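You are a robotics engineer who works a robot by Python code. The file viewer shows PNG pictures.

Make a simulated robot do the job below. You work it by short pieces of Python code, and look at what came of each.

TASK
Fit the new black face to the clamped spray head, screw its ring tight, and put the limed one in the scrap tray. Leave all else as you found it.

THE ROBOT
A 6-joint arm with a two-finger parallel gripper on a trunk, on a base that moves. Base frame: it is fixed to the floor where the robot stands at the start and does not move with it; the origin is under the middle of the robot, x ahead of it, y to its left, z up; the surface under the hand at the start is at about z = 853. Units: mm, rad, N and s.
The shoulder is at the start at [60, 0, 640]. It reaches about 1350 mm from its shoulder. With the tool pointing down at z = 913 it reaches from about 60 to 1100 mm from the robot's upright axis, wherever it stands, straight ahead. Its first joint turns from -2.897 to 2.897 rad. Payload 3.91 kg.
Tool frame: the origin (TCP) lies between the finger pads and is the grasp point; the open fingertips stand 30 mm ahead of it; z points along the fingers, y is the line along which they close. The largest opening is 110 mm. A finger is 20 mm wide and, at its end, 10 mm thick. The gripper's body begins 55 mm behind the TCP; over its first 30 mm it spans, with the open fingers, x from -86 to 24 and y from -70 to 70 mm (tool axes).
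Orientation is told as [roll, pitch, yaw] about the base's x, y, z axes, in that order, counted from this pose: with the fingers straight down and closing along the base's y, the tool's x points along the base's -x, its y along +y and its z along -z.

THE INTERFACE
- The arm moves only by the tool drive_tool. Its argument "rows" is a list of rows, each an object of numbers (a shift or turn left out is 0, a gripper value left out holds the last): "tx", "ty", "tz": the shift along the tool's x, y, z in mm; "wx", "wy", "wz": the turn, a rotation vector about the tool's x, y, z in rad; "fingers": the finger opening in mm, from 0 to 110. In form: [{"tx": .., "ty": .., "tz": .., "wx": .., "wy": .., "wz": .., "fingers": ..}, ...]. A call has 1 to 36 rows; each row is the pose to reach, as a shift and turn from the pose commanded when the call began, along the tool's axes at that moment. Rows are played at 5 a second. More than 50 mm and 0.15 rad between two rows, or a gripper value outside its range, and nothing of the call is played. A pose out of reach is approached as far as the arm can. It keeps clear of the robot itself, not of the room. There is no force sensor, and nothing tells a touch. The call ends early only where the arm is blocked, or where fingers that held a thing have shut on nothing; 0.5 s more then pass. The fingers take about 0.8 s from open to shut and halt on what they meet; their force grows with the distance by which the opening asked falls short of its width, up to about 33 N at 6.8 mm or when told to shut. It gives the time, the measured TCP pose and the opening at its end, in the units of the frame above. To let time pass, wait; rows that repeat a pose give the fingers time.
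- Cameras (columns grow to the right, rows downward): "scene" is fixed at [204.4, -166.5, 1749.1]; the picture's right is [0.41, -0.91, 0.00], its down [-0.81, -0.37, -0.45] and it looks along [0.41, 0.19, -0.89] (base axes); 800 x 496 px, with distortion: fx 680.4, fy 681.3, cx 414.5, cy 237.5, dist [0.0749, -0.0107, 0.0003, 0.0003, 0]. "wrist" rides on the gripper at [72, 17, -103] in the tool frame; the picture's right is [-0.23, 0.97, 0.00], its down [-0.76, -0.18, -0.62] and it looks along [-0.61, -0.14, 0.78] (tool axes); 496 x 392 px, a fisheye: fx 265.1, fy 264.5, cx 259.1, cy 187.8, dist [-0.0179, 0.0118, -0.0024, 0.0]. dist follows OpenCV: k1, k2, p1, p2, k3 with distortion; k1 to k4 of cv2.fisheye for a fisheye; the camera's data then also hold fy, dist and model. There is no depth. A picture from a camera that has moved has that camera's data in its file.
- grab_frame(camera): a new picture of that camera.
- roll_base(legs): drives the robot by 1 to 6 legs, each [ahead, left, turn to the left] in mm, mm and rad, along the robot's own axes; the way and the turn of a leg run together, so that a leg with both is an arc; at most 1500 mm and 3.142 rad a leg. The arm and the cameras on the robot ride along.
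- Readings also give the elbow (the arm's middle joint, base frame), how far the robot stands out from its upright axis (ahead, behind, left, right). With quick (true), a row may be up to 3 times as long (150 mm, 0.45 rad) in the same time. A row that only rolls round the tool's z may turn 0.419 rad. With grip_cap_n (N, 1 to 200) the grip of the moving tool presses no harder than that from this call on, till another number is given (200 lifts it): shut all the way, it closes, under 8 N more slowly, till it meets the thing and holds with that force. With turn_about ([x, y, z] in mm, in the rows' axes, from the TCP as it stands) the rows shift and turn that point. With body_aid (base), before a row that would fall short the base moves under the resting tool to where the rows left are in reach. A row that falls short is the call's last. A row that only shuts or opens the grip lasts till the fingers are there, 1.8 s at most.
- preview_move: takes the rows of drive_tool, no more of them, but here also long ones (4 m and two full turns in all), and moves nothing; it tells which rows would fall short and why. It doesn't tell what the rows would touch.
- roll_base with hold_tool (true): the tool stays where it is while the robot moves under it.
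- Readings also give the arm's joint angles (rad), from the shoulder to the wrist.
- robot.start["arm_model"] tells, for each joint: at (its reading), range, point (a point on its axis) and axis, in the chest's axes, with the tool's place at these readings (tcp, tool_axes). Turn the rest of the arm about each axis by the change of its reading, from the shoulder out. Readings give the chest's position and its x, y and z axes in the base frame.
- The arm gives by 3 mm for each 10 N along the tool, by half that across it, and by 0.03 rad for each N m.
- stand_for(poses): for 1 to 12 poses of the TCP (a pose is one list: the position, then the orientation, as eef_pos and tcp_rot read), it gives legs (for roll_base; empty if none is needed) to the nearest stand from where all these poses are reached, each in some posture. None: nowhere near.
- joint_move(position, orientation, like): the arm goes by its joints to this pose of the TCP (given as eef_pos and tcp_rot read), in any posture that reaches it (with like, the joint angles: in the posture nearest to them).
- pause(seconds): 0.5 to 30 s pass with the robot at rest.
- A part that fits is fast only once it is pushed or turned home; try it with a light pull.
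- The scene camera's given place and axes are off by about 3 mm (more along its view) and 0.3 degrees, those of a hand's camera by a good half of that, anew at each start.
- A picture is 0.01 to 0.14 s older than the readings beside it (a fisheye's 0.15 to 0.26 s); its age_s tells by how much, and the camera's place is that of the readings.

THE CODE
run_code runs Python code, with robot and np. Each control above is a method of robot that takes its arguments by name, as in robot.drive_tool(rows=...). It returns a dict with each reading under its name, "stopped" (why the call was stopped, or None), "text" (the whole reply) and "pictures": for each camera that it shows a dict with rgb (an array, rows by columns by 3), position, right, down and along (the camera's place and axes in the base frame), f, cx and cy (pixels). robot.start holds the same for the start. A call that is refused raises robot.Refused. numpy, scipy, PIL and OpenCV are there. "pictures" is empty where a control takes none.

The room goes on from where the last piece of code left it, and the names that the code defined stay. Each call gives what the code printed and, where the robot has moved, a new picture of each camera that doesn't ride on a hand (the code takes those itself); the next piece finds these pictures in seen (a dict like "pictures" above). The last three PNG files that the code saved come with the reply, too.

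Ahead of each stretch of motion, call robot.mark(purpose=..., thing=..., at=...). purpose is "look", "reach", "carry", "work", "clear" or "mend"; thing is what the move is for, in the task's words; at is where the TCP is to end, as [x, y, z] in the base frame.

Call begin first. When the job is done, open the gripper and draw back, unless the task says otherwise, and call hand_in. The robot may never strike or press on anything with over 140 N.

Request:
begin()

```text
The code runs in /workdir/runs/start0.
clock: 0.0
eef_pos: [644.3, 1.6, 1084.7]
tcp_rot: [0.0, -0.001, 0.0]
grip_width: 110.1
joint angles: [-0.003, -0.019, 0.0, 1.567, 0.0, 1.59, 0.003]
elbow: [92.8, -2.4, 1234.2]
robot x, y, heading: [0.9, -2.1, -0.0]
stands out: [737.0, 305.0, 305.0, 305.0]
chest position: [61.6, 0.1, 639.1]
chest axes: [[1.0, 0.0, -0.0029], [0.0, 1.0, 0.0], [0.0029, 0.0, 1.0]]
at 0 s; pictures: scene
```

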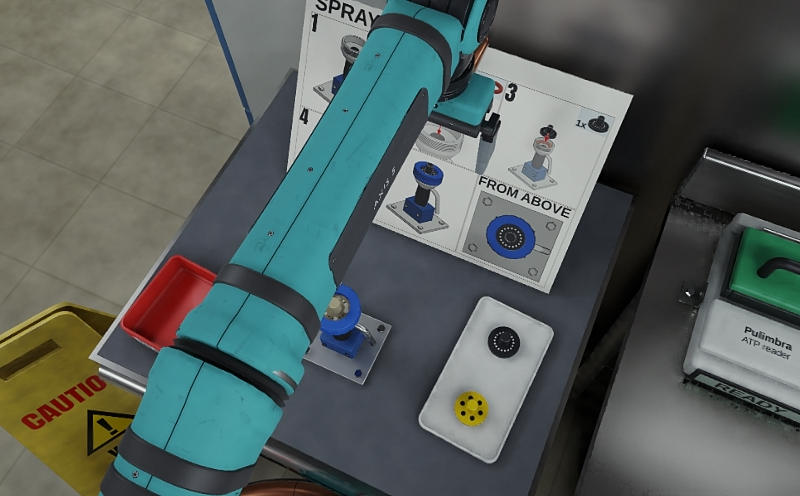

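```python
from PIL import Image
import cv2
print(robot.start.keys())
print(robot.start['arm_model'])
def grab(cam,name=None,scale=2):
    r=robot.grab_frame(camera=cam)
    p=r['pictures'][cam]
    if name:
        im=Image.fromarray(p['rgb']); im=im.resize((im.width*scale,im.height*scale),Image.LANCZOS); im.save(name)
    return p
s0=grab('scene','s0.png'); w0=grab('wrist','w0.png',3)
print({k:v for k,v in w0.items() if k!='rgb'})
print({k:v for k,v in s0.items() if k!='rgb'})
```

```text
dict_keys(['stopped', 'text', 'clock', 'eef_pos', 'tcp_rot', 'grip_width', 'joint angles', 'elbow', 'robot x, y, heading', 'stands out', 'chest position', 'chest axes', 'pictures', 'arm_model'])
{'at': [-0.00384, -0.01868, 0.0, 1.56678, 0.00035, 1.59034, 0.00367], 'range': [[-2.86234, 2.86234], [-1.46608, 2.05949], [0.0, 0.0], [0.03491, 2.56563], [-2.86234, 2.86234], [-2.00713, 2.00713], [-3.00197, 3.00197]], 'point': [[-1.4, 0.0, -149.3], [-1.9, 0.0, 0.7], [-5.7, 0.0, 178.5], [31.6, 0.1, 594.4], [205.5, 0.8, 645.0], [577.4, 2.2, 654.5], [577.8, 2.2, 584.5]], 'axis': [[0.0029, 0.0, -1.0], [-0.0038, 1.0, 0.0], [0.0, 0.0, 0.0], [-0.0038, 1.0, 0.0], [0.9997, 0.0038, 0.0255], [-0.0038, 1.0, 0.0004], [0.006, 0.0004, -1.0]], 'slides': [False, False, False, False, False, False, False], 'tcp': [578.6, 2.3, 449.5], 'tool_axes': [[-1.0, -0.0001, -0.006], [-0.0001, 1.0, 0.0004], [0.006, 0.0004, -1.0]]}
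{'position': array([ 573. ,   18.8, 1187.1]), 'right': array([ 2.268e-01,  9.740e-01, -8.000e-04]), 'down': array([ 0.7621, -0.1771,  0.6228]), 'along': array([ 0.6064, -0.1419, -0.7824]), 'f': 265.1, 'cx': 259.1, 'cy': 187.8, 'fy': 264.5, 'dist': array([-0.0179,  0.0118, -0.0024,  0.    ]), 'model': 'fisheye', 'age_s': 0.197}
{'position': array([ 204.4, -166.5, 1749.1]), 'right': array([ 0.4098, -0.9122,  0.    ]), 'down': array([-0.8135, -0.3654, -0.4525]), 'along': array([ 0.4127,  0.1854, -0.8918]), 'f': 680.4, 'cx': 414.5, 'cy': 237.5, 'fy': 681.3, 'dist': array([ 0.0749, -0.0107,  0.0003,  0.0003,  0.    ]), 'model': 'radial', 'age_s': 0.017}
at 0 s; pictures: s0.png, w0.png
```

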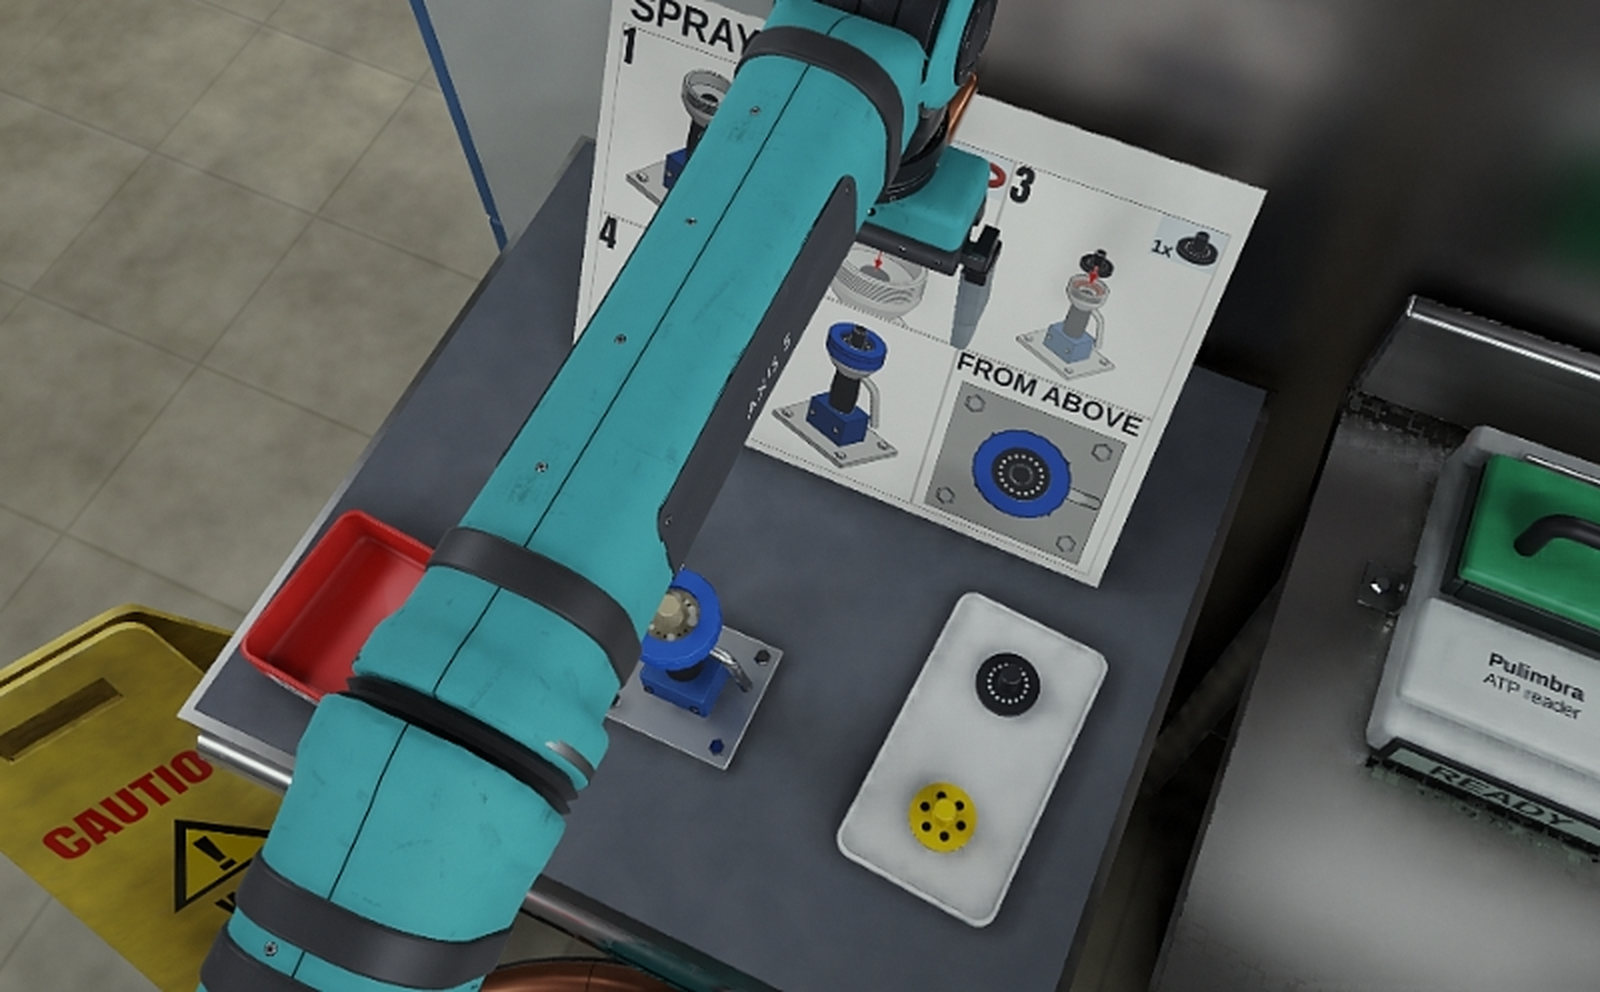

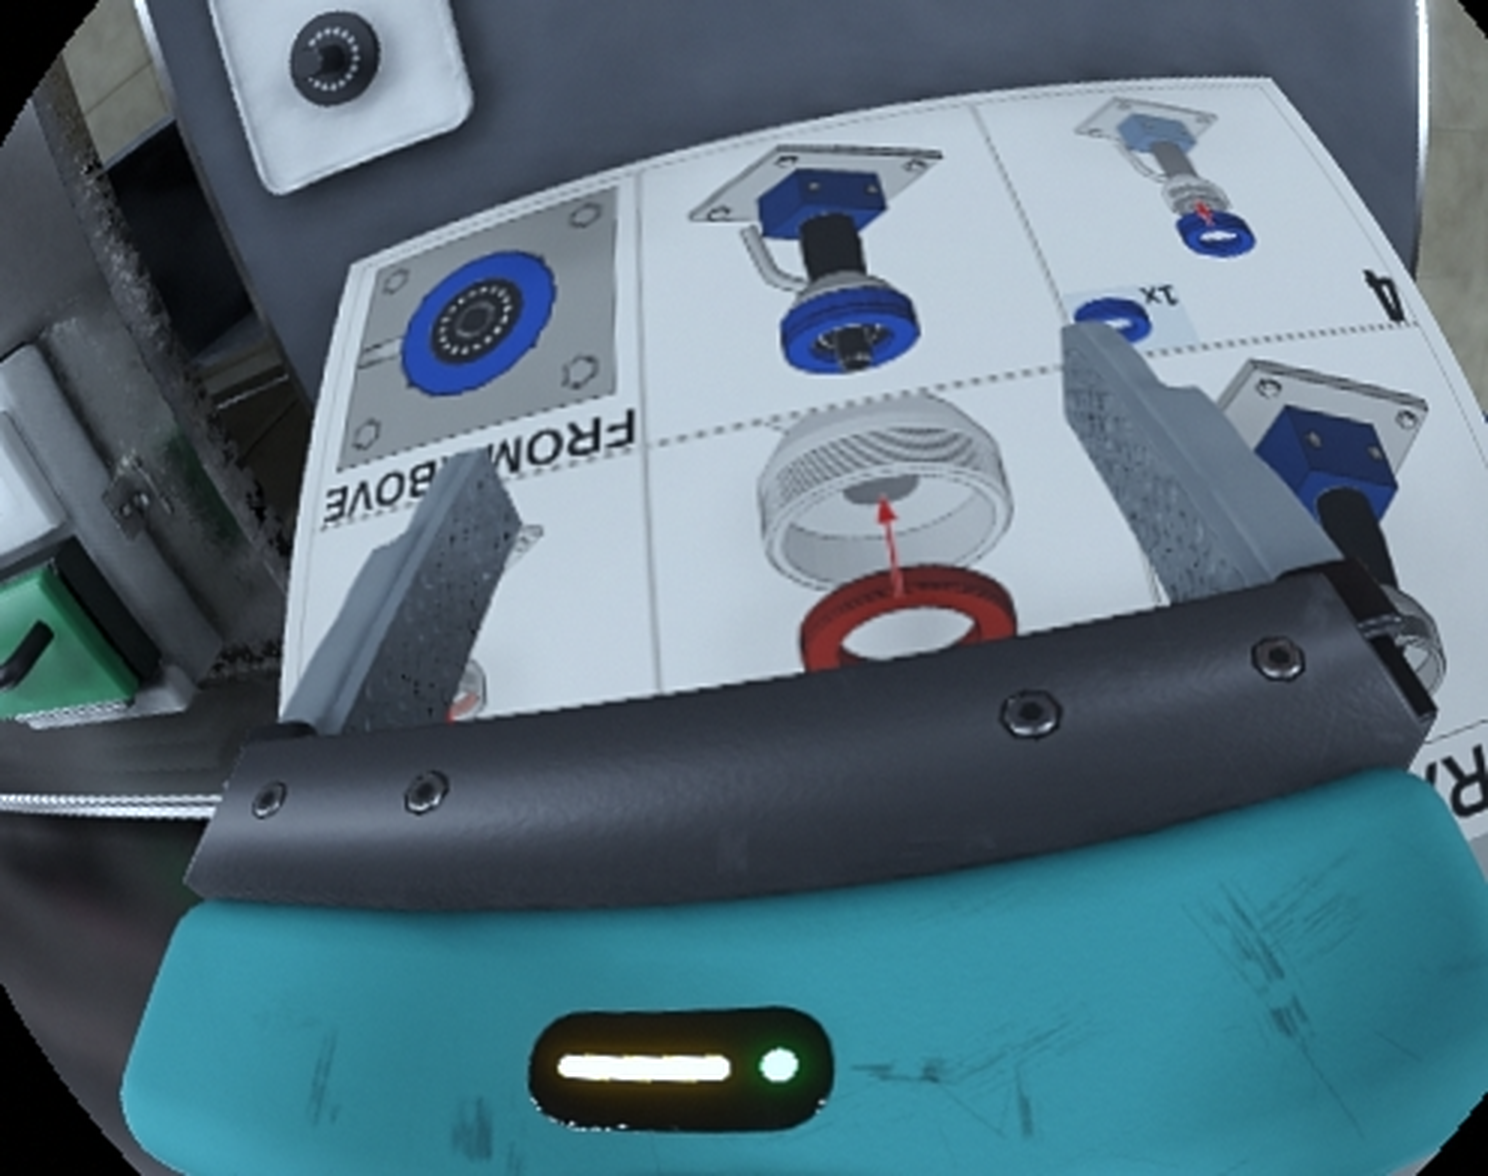

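```python
from scipy.spatial.transform import Rotation as Rot
def Kmat(p): return np.array([[p['f'],0,p['cx']],[0,p['fy'],p['cy']],[0,0,1.]])
def axes(p): return np.array([p['right'],p['down'],p['along']],float).T
def ray(p,u,v):
    pt=np.array([[[u,v]]],float)
    if p['model']=='fisheye': n=cv2.fisheye.undistortPoints(pt,Kmat(p),np.array(p['dist'],float))[0,0]
    else: n=cv2.undistortPoints(pt,Kmat(p),np.array(p['dist'],float))[0,0]
    d=axes(p)@np.array([n[0],n[1],1.]); return np.array(p['position'],float),d/np.linalg.norm(d)
def onz(p,u,v,z):
    o,d=ray(p,u,v); return o+d*(z-o[2])/d[2]
def proj(p,P):
    P=np.atleast_2d(np.array(P,float)); c=(P-np.array(p['position']))@axes(p)
    if p['model']=='fisheye':
        r=np.hypot(c[:,0],c[:,1]); th=np.arctan2(r,c[:,2]); k=p['dist']
        td=th*(1+k[0]*th**2+k[1]*th**4+k[2]*th**6+k[3]*th**8)
        return np.stack([p['cx']+p['f']*td*c[:,0]/r,p['cy']+p['fy']*td*c[:,1]/r],1)
    return cv2.projectPoints(c,np.zeros(3),np.zeros(3),Kmat(p),np.array(p['dist'],float))[0][:,0]
def tri(obs):
    A=np.zeros((3,3));b=np.zeros(3)
    for p,u,v in obs:
        o,d=ray(p,u,v);M=np.eye(3)-np.outer(d,d);A+=M;b+=M@o
    X=np.linalg.solve(A,b)
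    return X,[np.linalg.norm(np.cross(X-ray(p,u,v)[0],ray(p,u,v)[1])) for p,u,v in obs]
def crop(p,box,name,s=8):
    im=Image.fromarray(p['rgb']).crop(box); im=im.resize((im.width*s,im.height*s),Image.BICUBIC); im.save(name)
np.set_printoptions(precision=2,suppress=True)
for n,(u,v,z) in dict(black=(504,342,865),yellow=(471,409,865),plateA=(363,384,858),plateB=(391,325,858),ring=(336,310,950),red1=(176,255,890),red2=(121,323,890),sheetBR=(549,293,853),sheetL=(373,222,853),tabFL=(89,357,853),tabBL=(293,68,853),tabBR=(636,196,853),tabF=(265,439,853),tray1=(484,295,860),tray2=(555,328,860),tray3=(494,465,860),tray4=(417,424,860)).items():
    print(n,onz(s0,u,v,z))
crop(s0,(290,270,410,400),'c1.png'); crop(s0,(410,285,570,470),'c2.png',6)
print(tri([(s0,549.5,293),(w0,352/3,264/3)]))
print(tri([(s0,504,342),(w0,335/3,58/3)]))
```

```text
black [ 519.09 -157.36  865.  ]
yellow [ 418.03 -150.15  865.  ]
plateA [391.47  -7.94 858.  ]
plateB [480.44  -7.01 858.  ]
ring [441.7   47.46 950.  ]
red1 [441.78 302.49 890.  ]
red2 [329.25 312.35 890.  ]
sheetBR [ 616.87 -189.59  853.  ]
sheetL [617.34  86.96 853.  ]
tabFL [278.29 342.88 853.  ]
tabBL [826.06 336.24 853.  ]
tabBR [ 820.36 -256.74  853.  ]
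tabF [279.02  75.75 853.  ]
tray1 [ 573.4  -107.64  860.  ]
tray2 [ 568.19 -213.58  860.  ]
tray3 [ 367.47 -201.54  860.  ]
tray4 [373.27 -94.11 860.  ]
(array([ 611.61, -189.5 ,  862.87]), [np.float64(1.0210800238190212), np.float64(1.0210800238190605)])
(array([ 519.11, -157.42,  865.15]), [np.float64(0.08860597137088902), np.float64(0.0886059713707477)])
at 0 s; pictures: c1.png, c2.png
```

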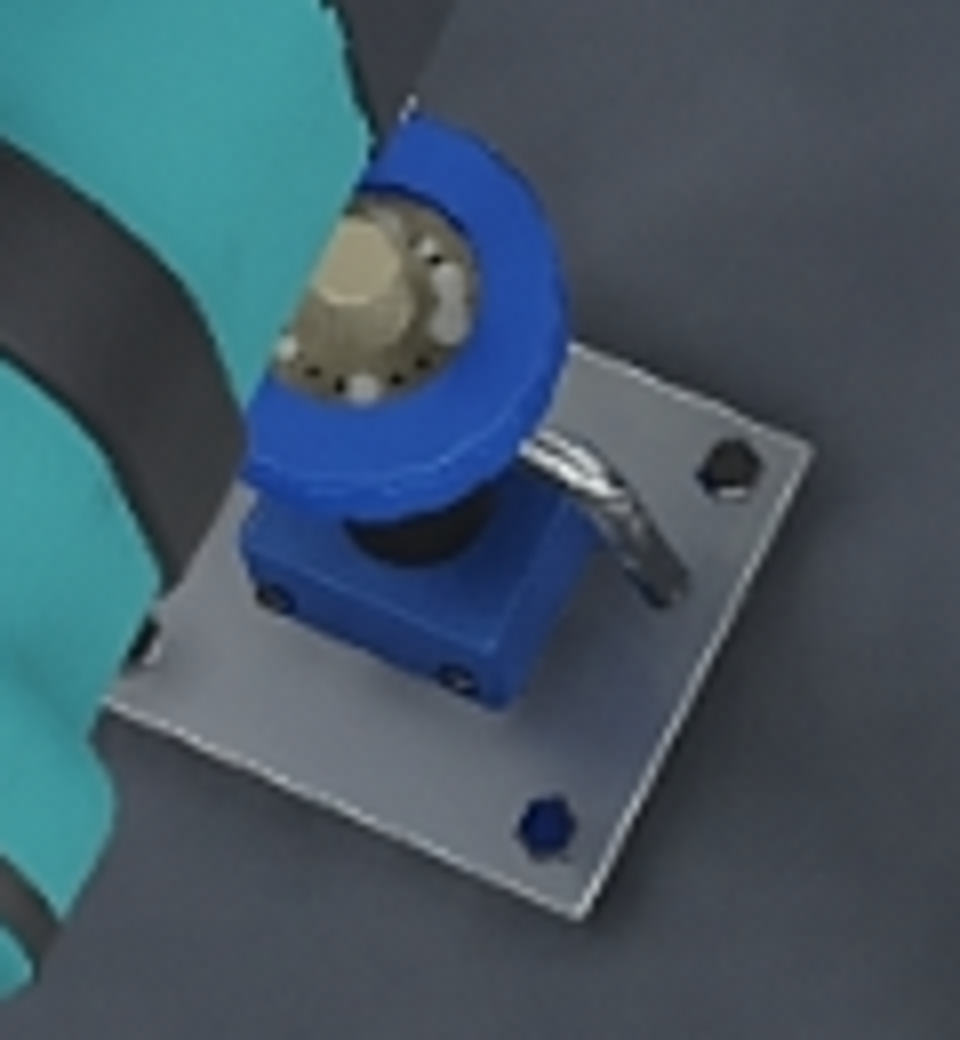

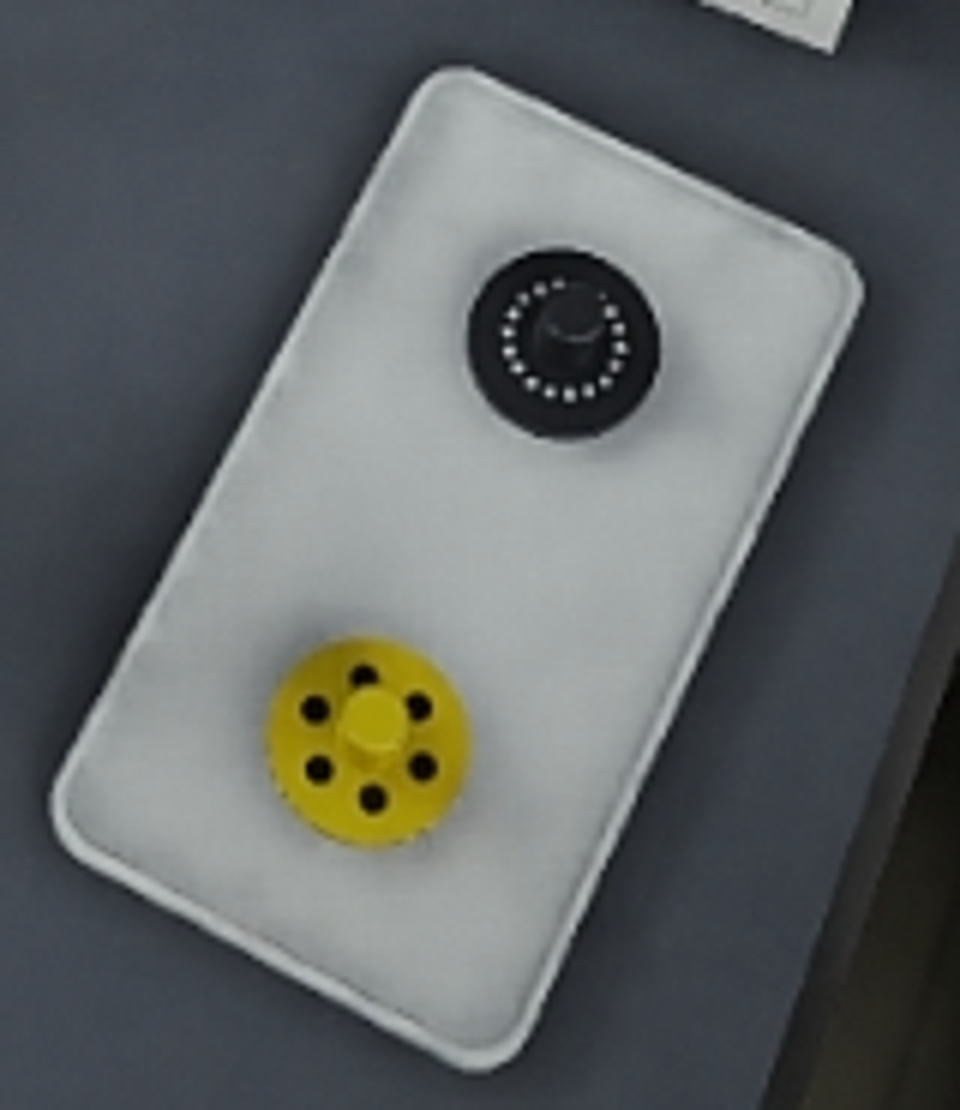

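```python
A=onz(s0,362.8,384.5,858);B=onz(s0,391.4,325.5,858);C=onz(s0,302.6,357.7,858)
print(A,B,C,(B+C)/2)
for z in (950,960,970,980):
    pts=[(415,115),(470,128),(520,175),(555,240),(565,310),(540,390),(480,448),(400,478),(320,482),(260,465)]
    P=np.array([onz(s0,290+u/8-.5,270+v/8-.5,z) for u,v in pts])
    M=np.c_[2*P[:,:2],np.ones(len(P))];s=np.linalg.lstsq(M,(P[:,:2]**2).sum(1),rcond=None)[0]
    print(z,s[:2],np.sqrt(s[2]+s[0]**2+s[1]**2))
print(tri([(s0,1021/2,473/2),(w0,476/3,320/3)]))
print(tri([(s0,1126/2,442/2),(w0,339/3,471/3)]))
print(tri([(s0,962/2,381/2),(w0,616/3,394/3)]))
crop(s0,(280,0,640,300),'c1.png',4)
```

```text
[390.77  -7.99 858.  ] [480.01  -7.82 858.  ] [390.36  81.77 858.  ] [435.18  36.98 858.  ]
950 [445.58  50.49] 31.19665876818994
960 [442.56  47.77] 30.8062613364788
970 [439.54  45.06] 30.415863904766017
980 [436.53  42.34] 30.0254664730527
(array([ 643.04, -112.81,  919.24]), [np.float64(0.5349324470601016), np.float64(0.5349324470599734)])
(array([ 669.  , -170.03,  962.48]), [np.float64(0.9193024565685314), np.float64(0.9193024565685043)])
(array([668.04, -55.62, 964.33]), [np.float64(0.26205948701458787), np.float64(0.262059487014303)])
at 0 s; pictures: c1.png
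```

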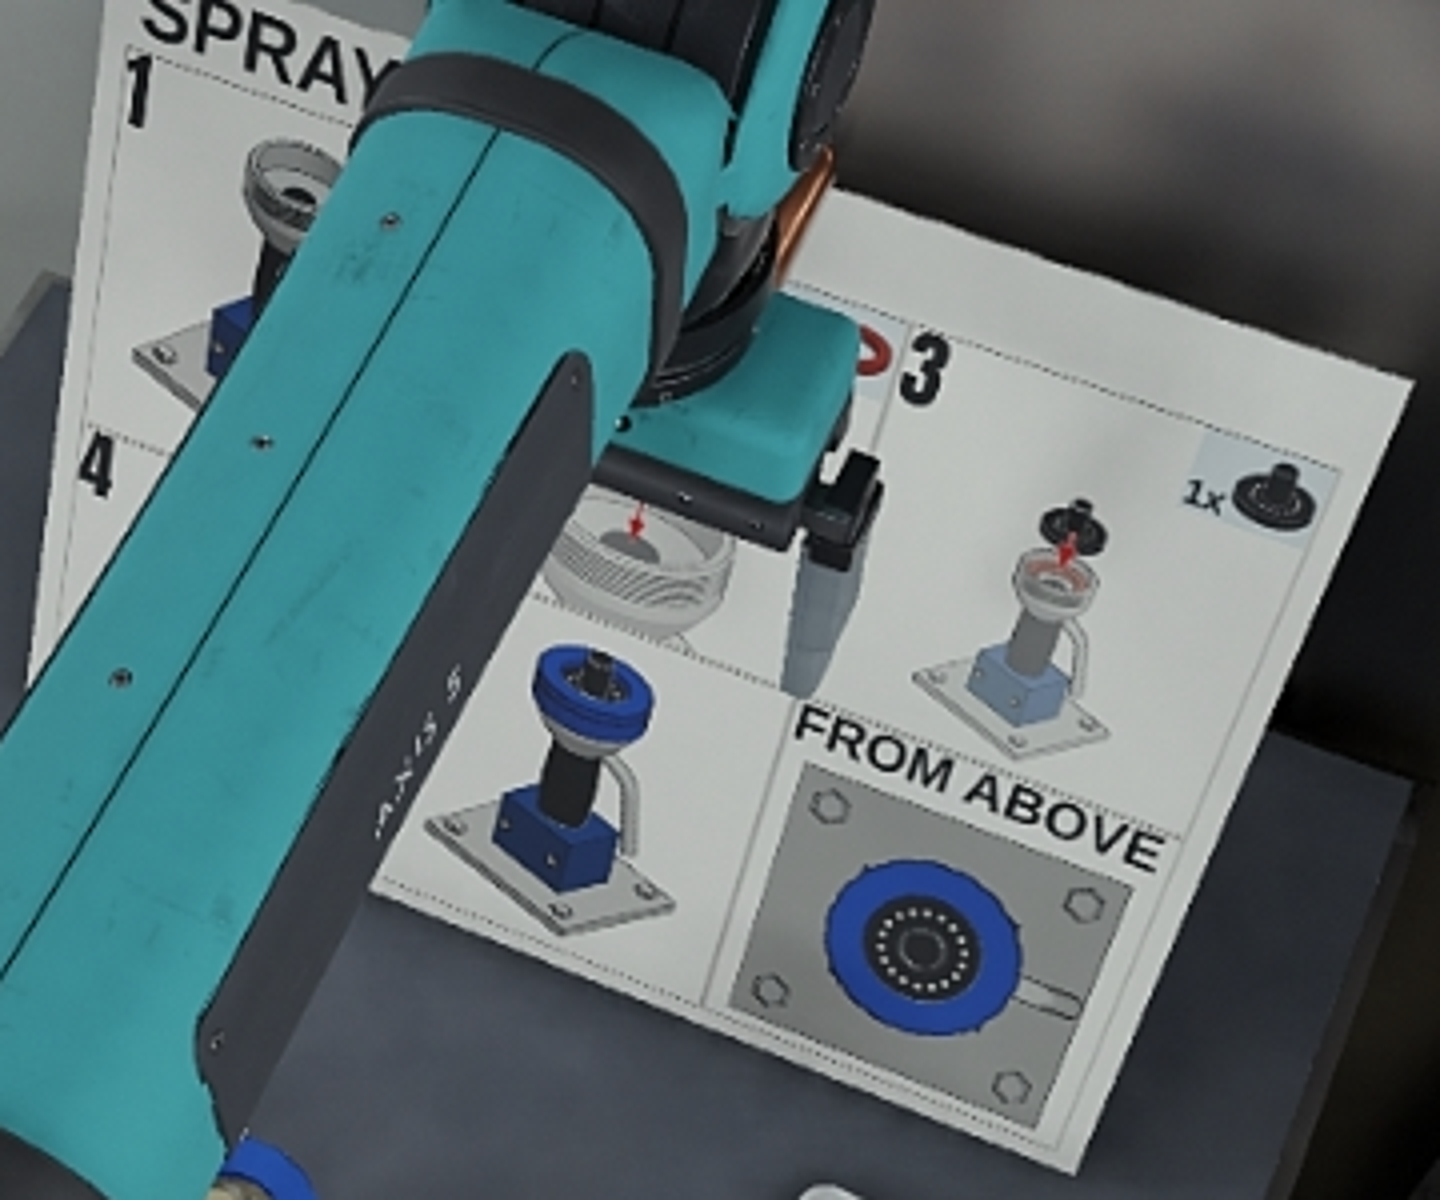

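```python
R0=np.diag([-1.,1,-1])
def RR(rpy): return Rot.from_euler('xyz',rpy).as_matrix()@R0
cmd={'p':np.array(robot.start['eef_pos'],float),'e':np.array(robot.start['tcp_rot'],float)}
last=robot.start
def show(r): print('t',r['clock'],'pos',r['eef_pos'],'rot',r['tcp_rot'],'grip',r['grip_width'],'j',r['joint angles'],'stopped',r['stopped'])
def mkrows(poses):
    Rc=RR(cmd['e']);rows=[]
    for p,e,f in poses:
        t=Rc.T@(np.array(p)-cmd['p']); w=Rot.from_matrix(Rc.T@RR(e)).as_rotvec()
        row=dict(tx=t[0],ty=t[1],tz=t[2],wx=w[0],wy=w[1],wz=w[2])
        if f is not None: row['fingers']=f
        rows.append({k:float(v) for k,v in row.items()})
    return rows
def play(poses,**kw):
    global last
    r=robot.drive_tool(rows=mkrows(poses),**kw); last=r
    if r['stopped']:
        print('STOP',r['text'])
        e=np.array(r['tcp_rot'],float); yj=-r['joint angles'][0]-r['joint angles'][6]
        e[2]+=2*np.pi*round((yj-e[2])/(2*np.pi))
        cmd['p']=np.array(r['eef_pos'],float);cmd['e']=e
    else:
        cmd['p']=np.array(poses[-1][0],float);cmd['e']=np.array(poses[-1][1],float)
    show(r);return r
def path(wps,v=35,w=0.14,f=None,rnd=0,ease=True):
    # wps: list of (x,y,z,yaw); corners rounded by rnd mm
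    Q=[np.r_[cmd['p'],cmd['e']]]+[np.array([q[0],q[1],q[2],0,0,q[3]],float) if len(q)==4 else np.array(q,float) for q in wps]
    D=[Q[0]]
    for i in range(1,len(Q)-1):
        la=np.linalg.norm((Q[i]-Q[i-1])[:3]);lb=np.linalg.norm((Q[i+1]-Q[i])[:3])
        a=Q[i]+(Q[i-1]-Q[i])*min(.5,rnd/max(la,1e-6));b=Q[i]+(Q[i+1]-Q[i])*min(.5,rnd/max(lb,1e-6))
        for t in np.linspace(0,1,12): D.append((1-t)**2*a+2*t*(1-t)*Q[i]+t*t*b)
    D.append(Q[-1]);D=np.array(D);d=np.diff(D,axis=0)
    c=np.r_[0,np.cumsum(np.maximum(np.linalg.norm(d[:,:3],axis=1)/v,np.linalg.norm(d[:,3:],axis=1)/w)+1e-9)]
    n=1
    while True:
        sp=np.array([min(1,(i+1)/2.5,(n-i)/2.5) if ease else 1 for i in range(n)])
        if sp.sum()>=c[-1]-1e-6:break
        n+=1
    s=np.cumsum(sp)/sp.sum()*c[-1]
    out=[]
    for si in s:
        q=np.array([np.interp(si,c,D[:,k]) for k in range(6)]);out.append((q[:3],q[3:],f))
    return out
robot.mark(purpose='reach',thing='ring of the spray head',at=[435,38,1005])
r=play(path([(480,30,1085,-1.4)]))
w1=grab('wrist','w1.png',3)
```

```text
t 3.9 pos [478.5, 29.2, 1084.9] rot [0.002, -0.002, -1.4] grip 110.1 j [-0.073, -0.293, 0.0, 1.819, -0.002, 1.613, 1.471] stopped None
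at 4 s; pictures: scene, w1.png
```

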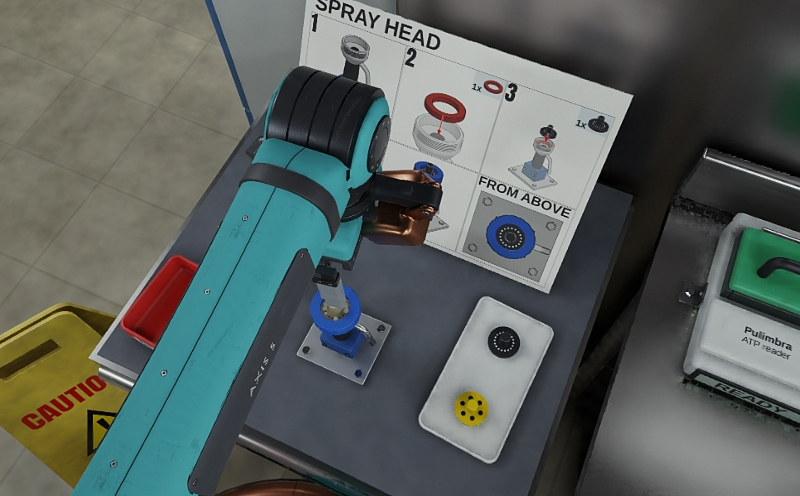

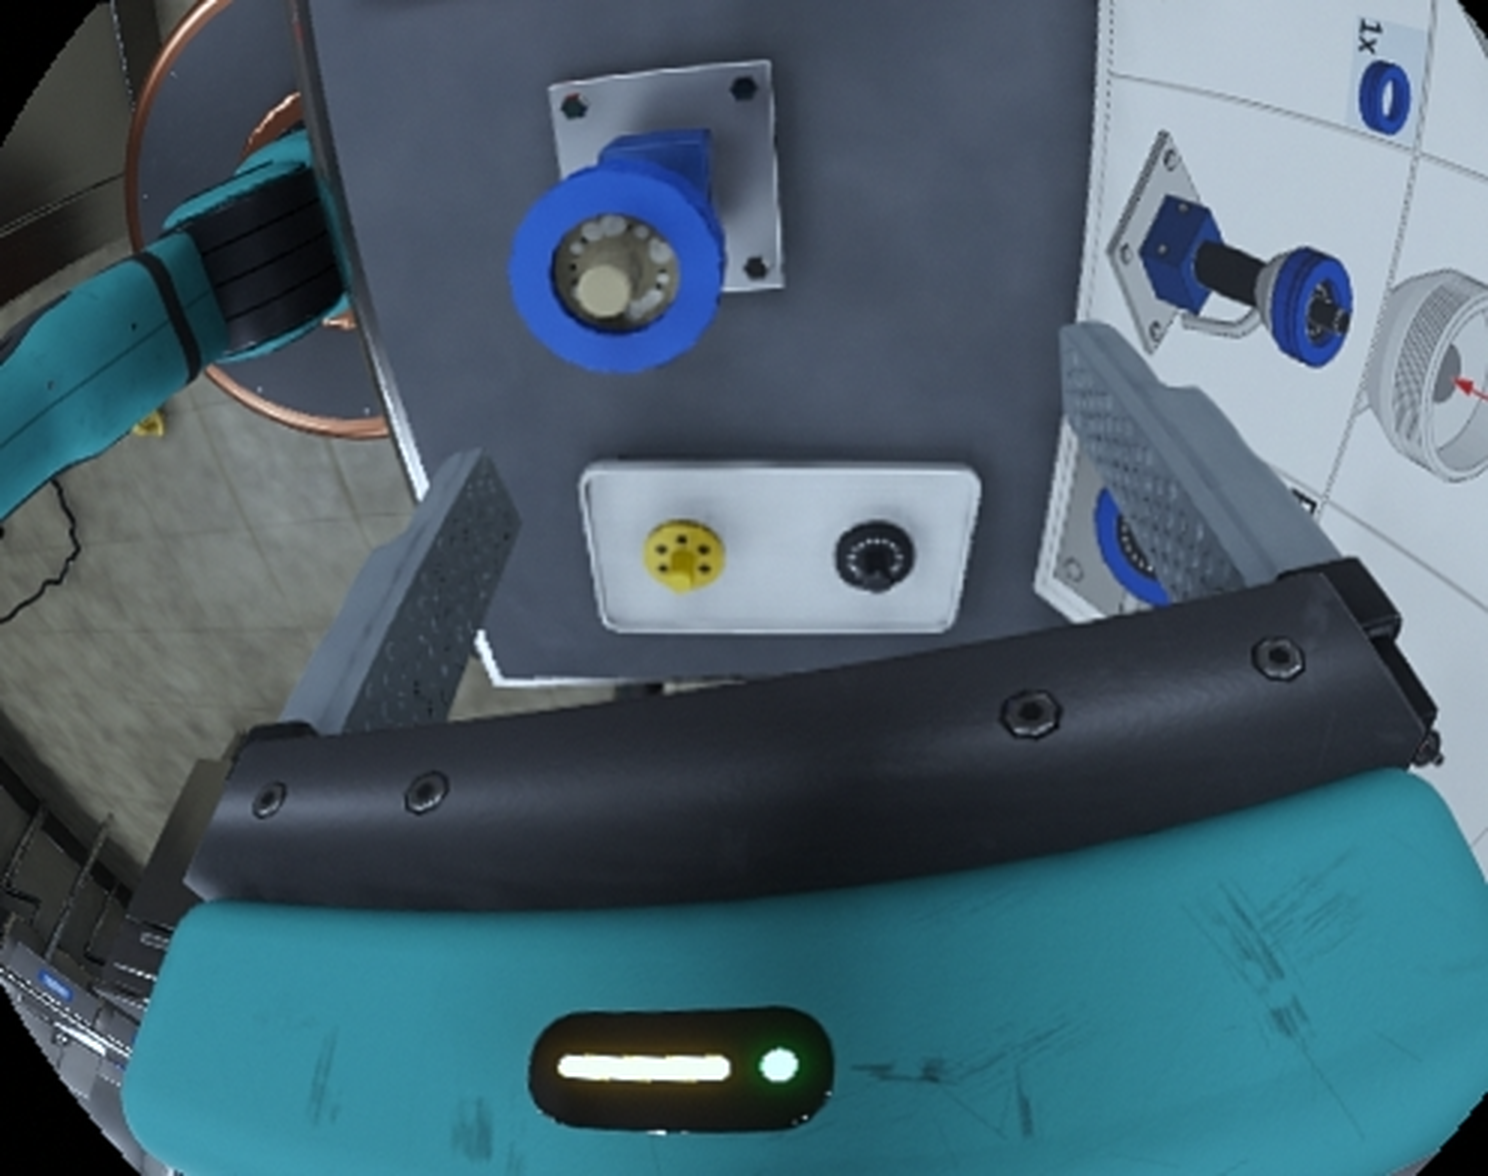

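```python
s1=grab('scene');w1=grab('wrist')
crop(s1,(290,270,410,400),'c1.png'); crop(w1,(155,10,275,135),'c2.png')
crop(s1,(290,0,520,180),'c3.png',6)
def W(p,u,v,s=3,o=(0,0)): return (p,o[0]+u/s-.5,o[1]+v/s-.5)
print(tri([W(w1,616,271),(s1,335.5,307)]))
print(tri([W(w1,783,287),(s1,391.4,325.5)]))
print(tri([W(w1,549,86),(s1,296.5,354)]))
print(tri([W(w1,875,555),(s1,503.6,341.8),W(w0,335,58)]))
```

```text
(array([436.38,  42.95, 977.03]), [np.float64(0.6241084586252833), np.float64(0.6241084586254458)])
(array([480.51,  -6.83, 854.37]), [np.float64(0.6990908579254969), np.float64(0.6990908579253592)])
(array([391.47,  92.88, 856.28]), [np.float64(0.7837012067272757), np.float64(0.7837012067272426)])
(array([ 519.63, -156.61,  860.66]), [np.float64(3.7435242834338047), np.float64(0.9958858961543984), np.float64(3.8298241941536286)])
at 4 s; pictures: c1.png, c2.png, c3.png
```

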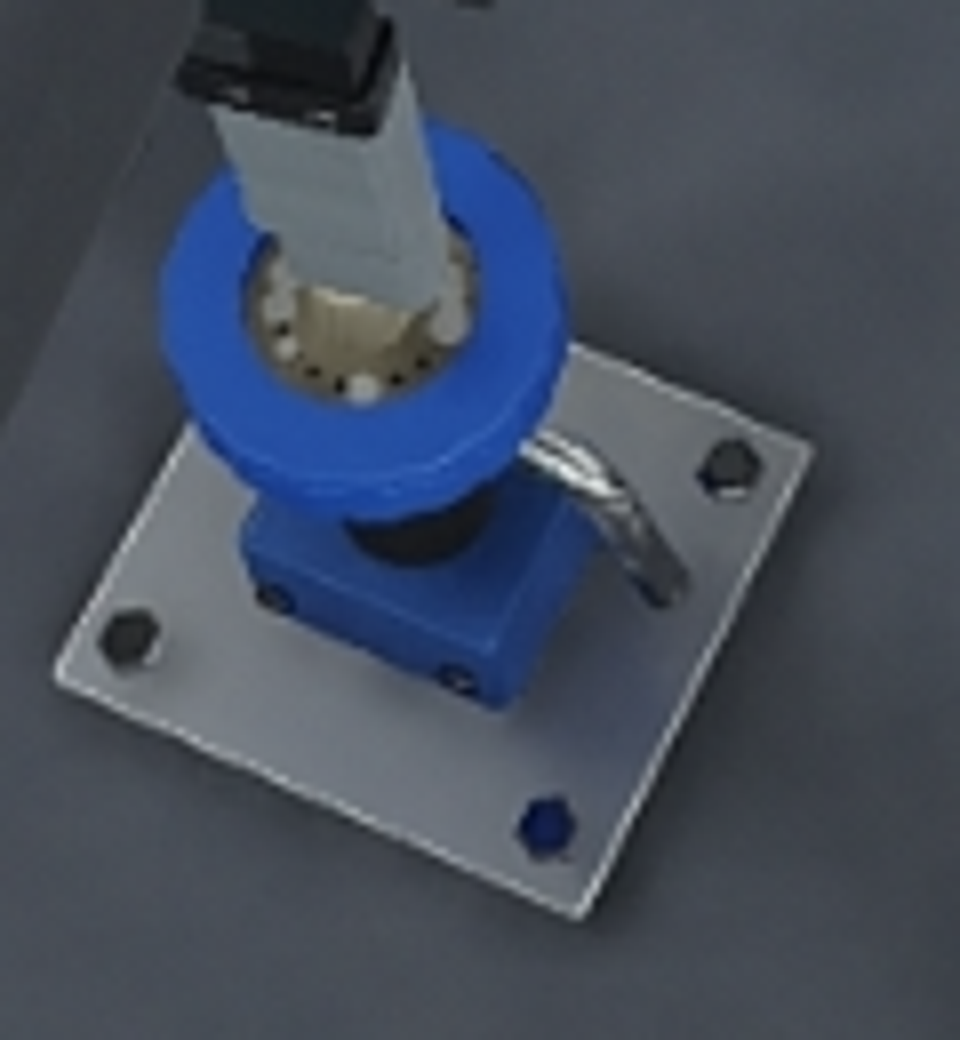

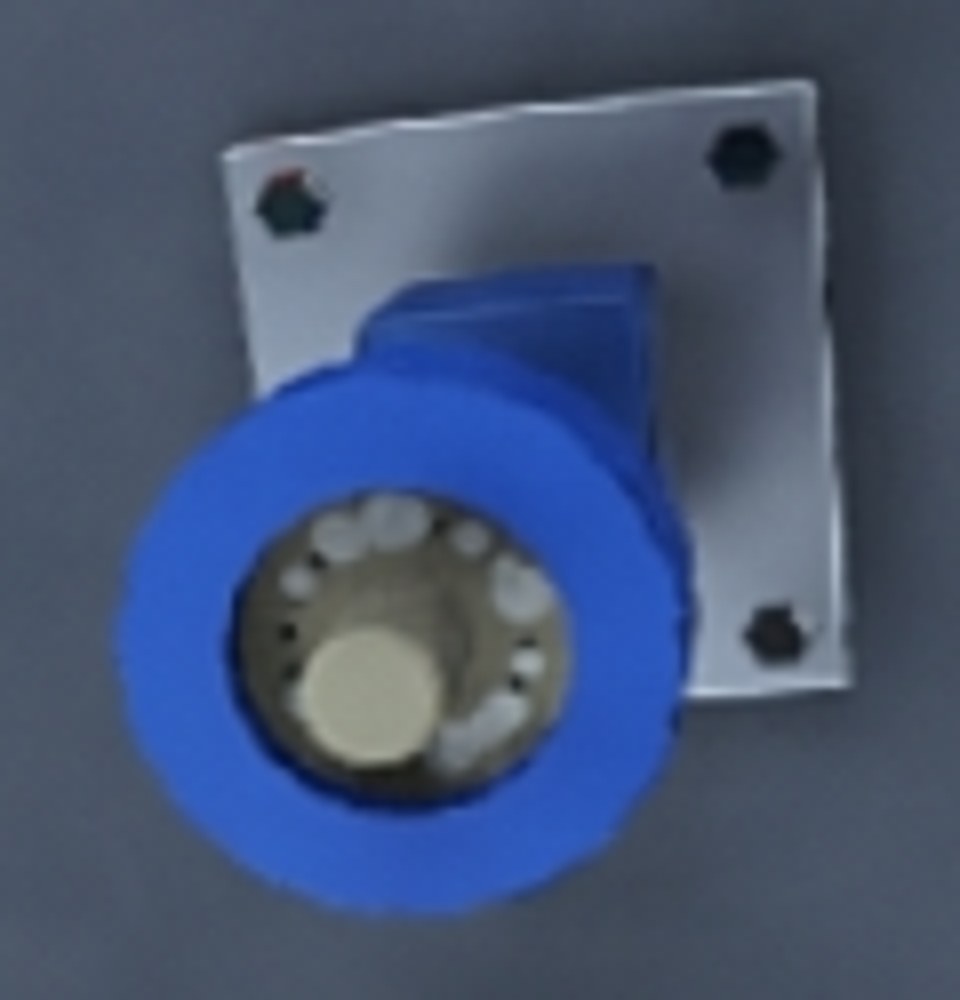

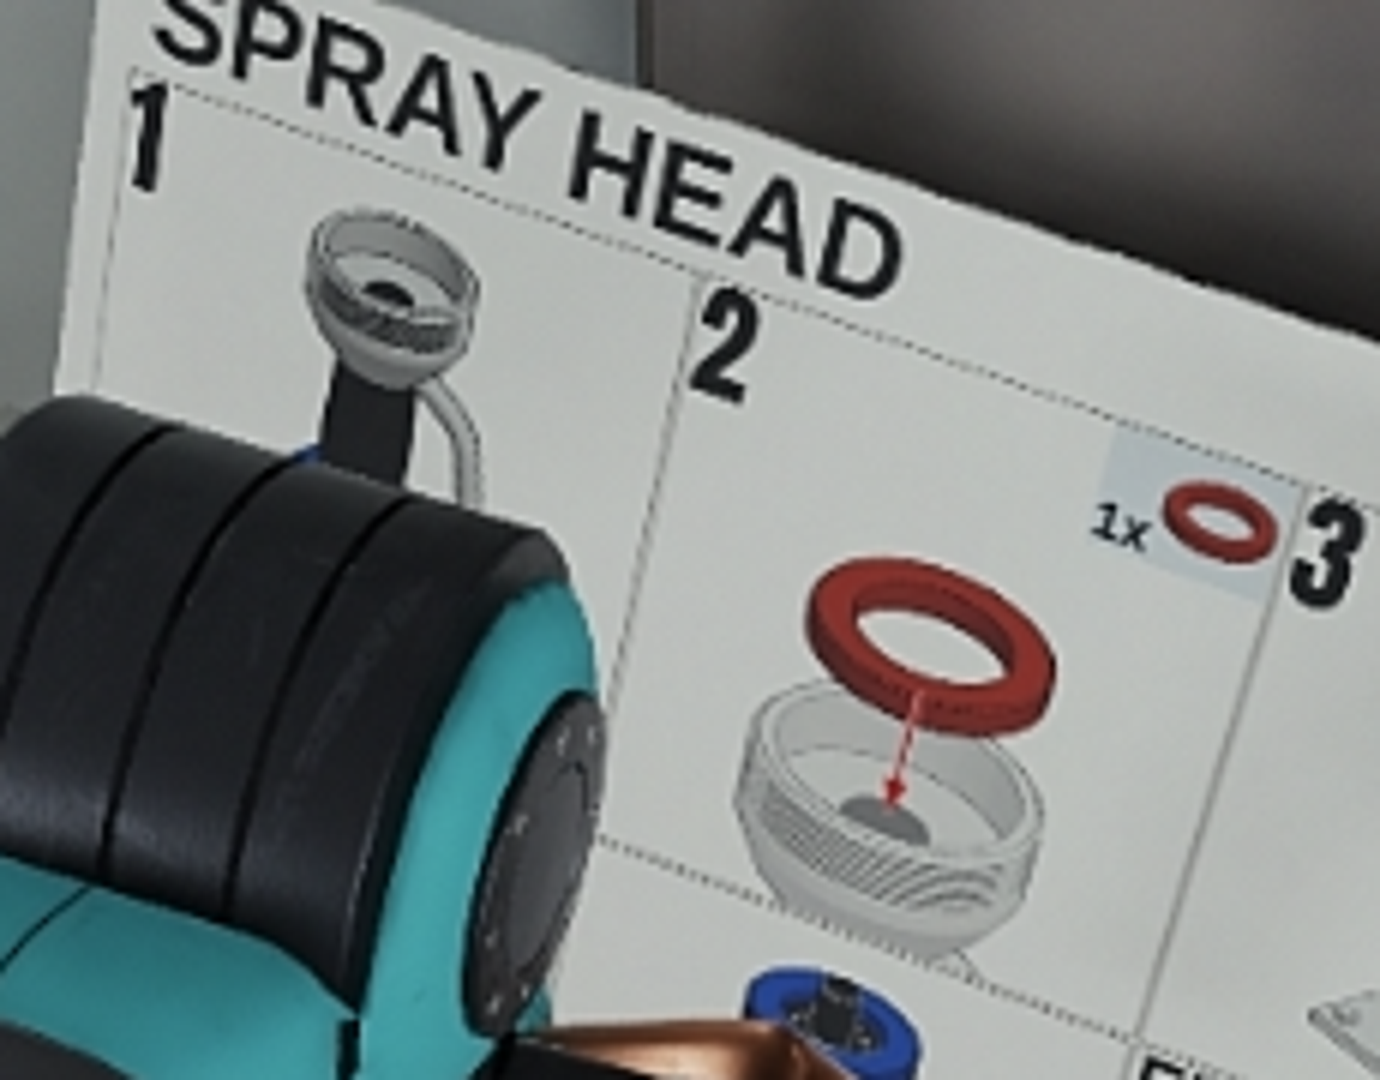

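```python
robot.mark(purpose='reach',thing='ring of the spray head',at=[436.4,42.9,990])
r=play(path([(436.4,42.9,1035,-2.8)],f=82))
w2=grab('wrist','w2.png',3)
```

```text
t 6.9 pos [436.7, 44.5, 1036.6] rot [0.004, 0.0, -2.8] grip 81.7 j [-0.12, -0.368, 0.0, 1.963, -0.003, 1.545, 2.92] stopped None
at 7 s; pictures: scene, w2.png
```

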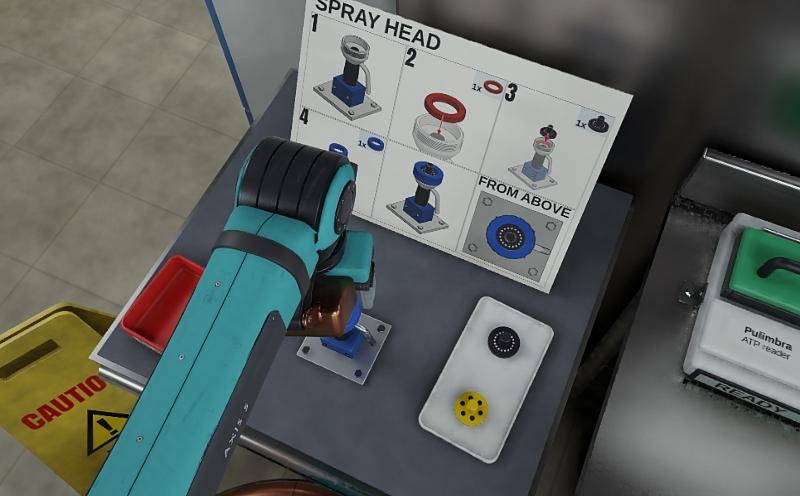

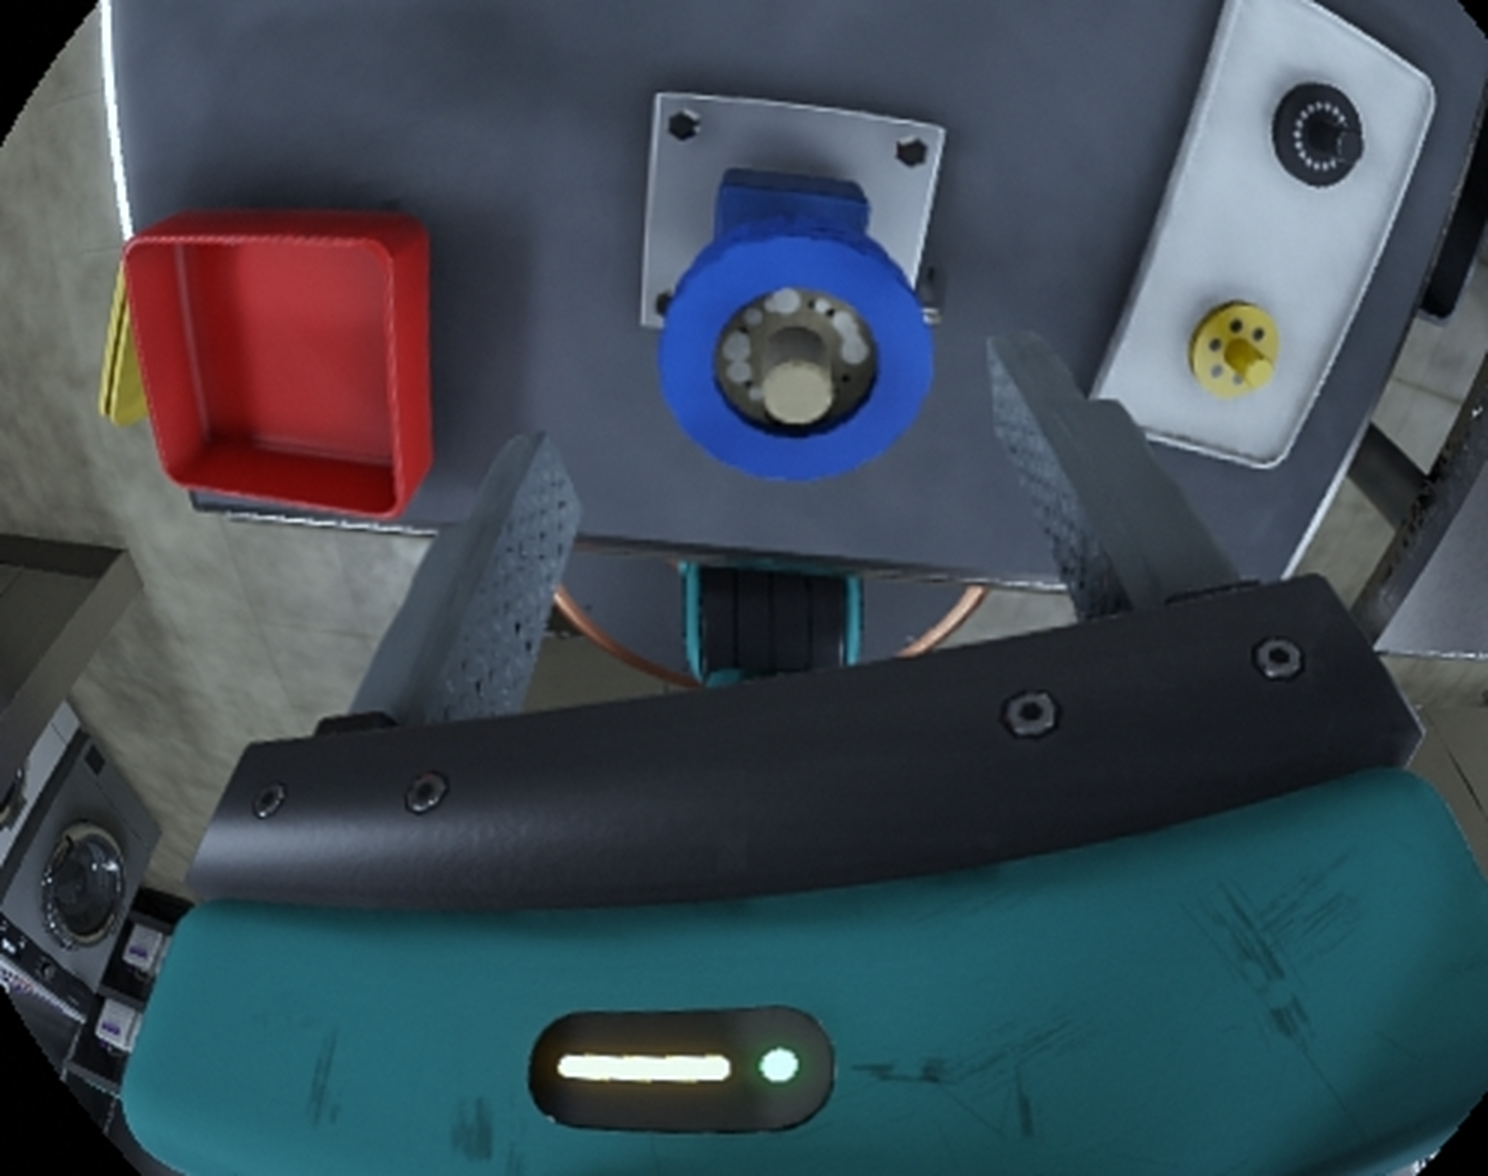

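```python
from scipy.optimize import least_squares
from scipy.ndimage import map_coordinates
from PIL import ImageDraw
w2=grab('wrist');s2=grab('scene')
def circ(c,r,a): return np.c_[c[0]+r*np.cos(a),c[1]+r*np.sin(a),np.full(len(a),c[2])]
def edges(p,c,r,feat,sign,span=3,angs=None,thr=0):
    F=feat(p['rgb'].astype(float));out=[]
    for a in (np.linspace(0,2*np.pi,48,endpoint=False) if angs is None else angs):
        rs=np.linspace(r-span,r+span,61)
        uv=proj(p,np.c_[c[0]+rs*np.cos(a),c[1]+rs*np.sin(a),np.full(61,c[2])])
        v=map_coordinates(F,[uv[:,1],uv[:,0]],order=3);g=sign*np.gradient(v)
        i=np.argmax(g)
        if 1<i<59 and g[i]>thr: out.append(uv[i])
    return np.array(out)
def fitc(obs,c,r,fixz=False,fixr=False):
    def res(x):
        z=c[2] if fixz else x[2]; rr=r if fixr else x[3]
        return np.concatenate([[np.hypot(*(onz(p,u,v,z)[:2]-x[:2]))-rr for u,v in E] for p,E in obs])
    s=least_squares(res,np.r_[c,r],loss='soft_l1',f_scale=.3);return s.x,np.median(abs(s.fun))
blue=lambda I:I[...,2]
def overlay(p,circles,box,name,s=8):
    im=Image.fromarray(p['rgb']).crop(box); im=im.resize((im.width*s,im.height*s),Image.BICUBIC);d=ImageDraw.Draw(im)
    for c,r in circles:
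        for u,v in proj(p,circ(c,r,np.linspace(0,6.283,60))):
            x=(u+.5-box[0])*s;y=(v+.5-box[1])*s;d.ellipse([x-1.5,y-1.5,x+1.5,y+1.5],fill=(255,255,0))
    im.save(name)
print(tri([W(w1,371,696,8,(155,10)),W(w2,797,392),W(s0,352,260,8,(290,270))]))
c=np.array([436.4,42.9,977])
obs=[(p,edges(p,c,18.3,blue,1)) for p in (w1,w2)]
x,e=fitc(obs,c,18);print(x,e)
for o in obs: print(fitc([o],x[:3],x[3],fixz=True))
cs=[(x[:3],x[3]),(x[:3],30),(x[:3]-[0,0,16],30)]
overlay(w2,cs,(205,50,325,170),'c1.png');overlay(w1,cs,(155,10,275,135),'c2.png');overlay(s1,cs,(290,270,410,400),'c3.png')
```

```text
(array([437.33,  42.8 , 990.57]), [np.float64(2.2294322972343767), np.float64(2.385154160541899), np.float64(1.105499649765264)])
[434.58  41.27 973.76  18.47] 0.4012298397006546
(array([434.31,  41.08, 973.76,  18.49]), np.float64(0.19134503044989692))
(array([438.  ,  41.95, 975.81,  18.63]), np.float64(0.1870219552398673))
at 7 s; pictures: c1.png, c2.png, c3.png
```

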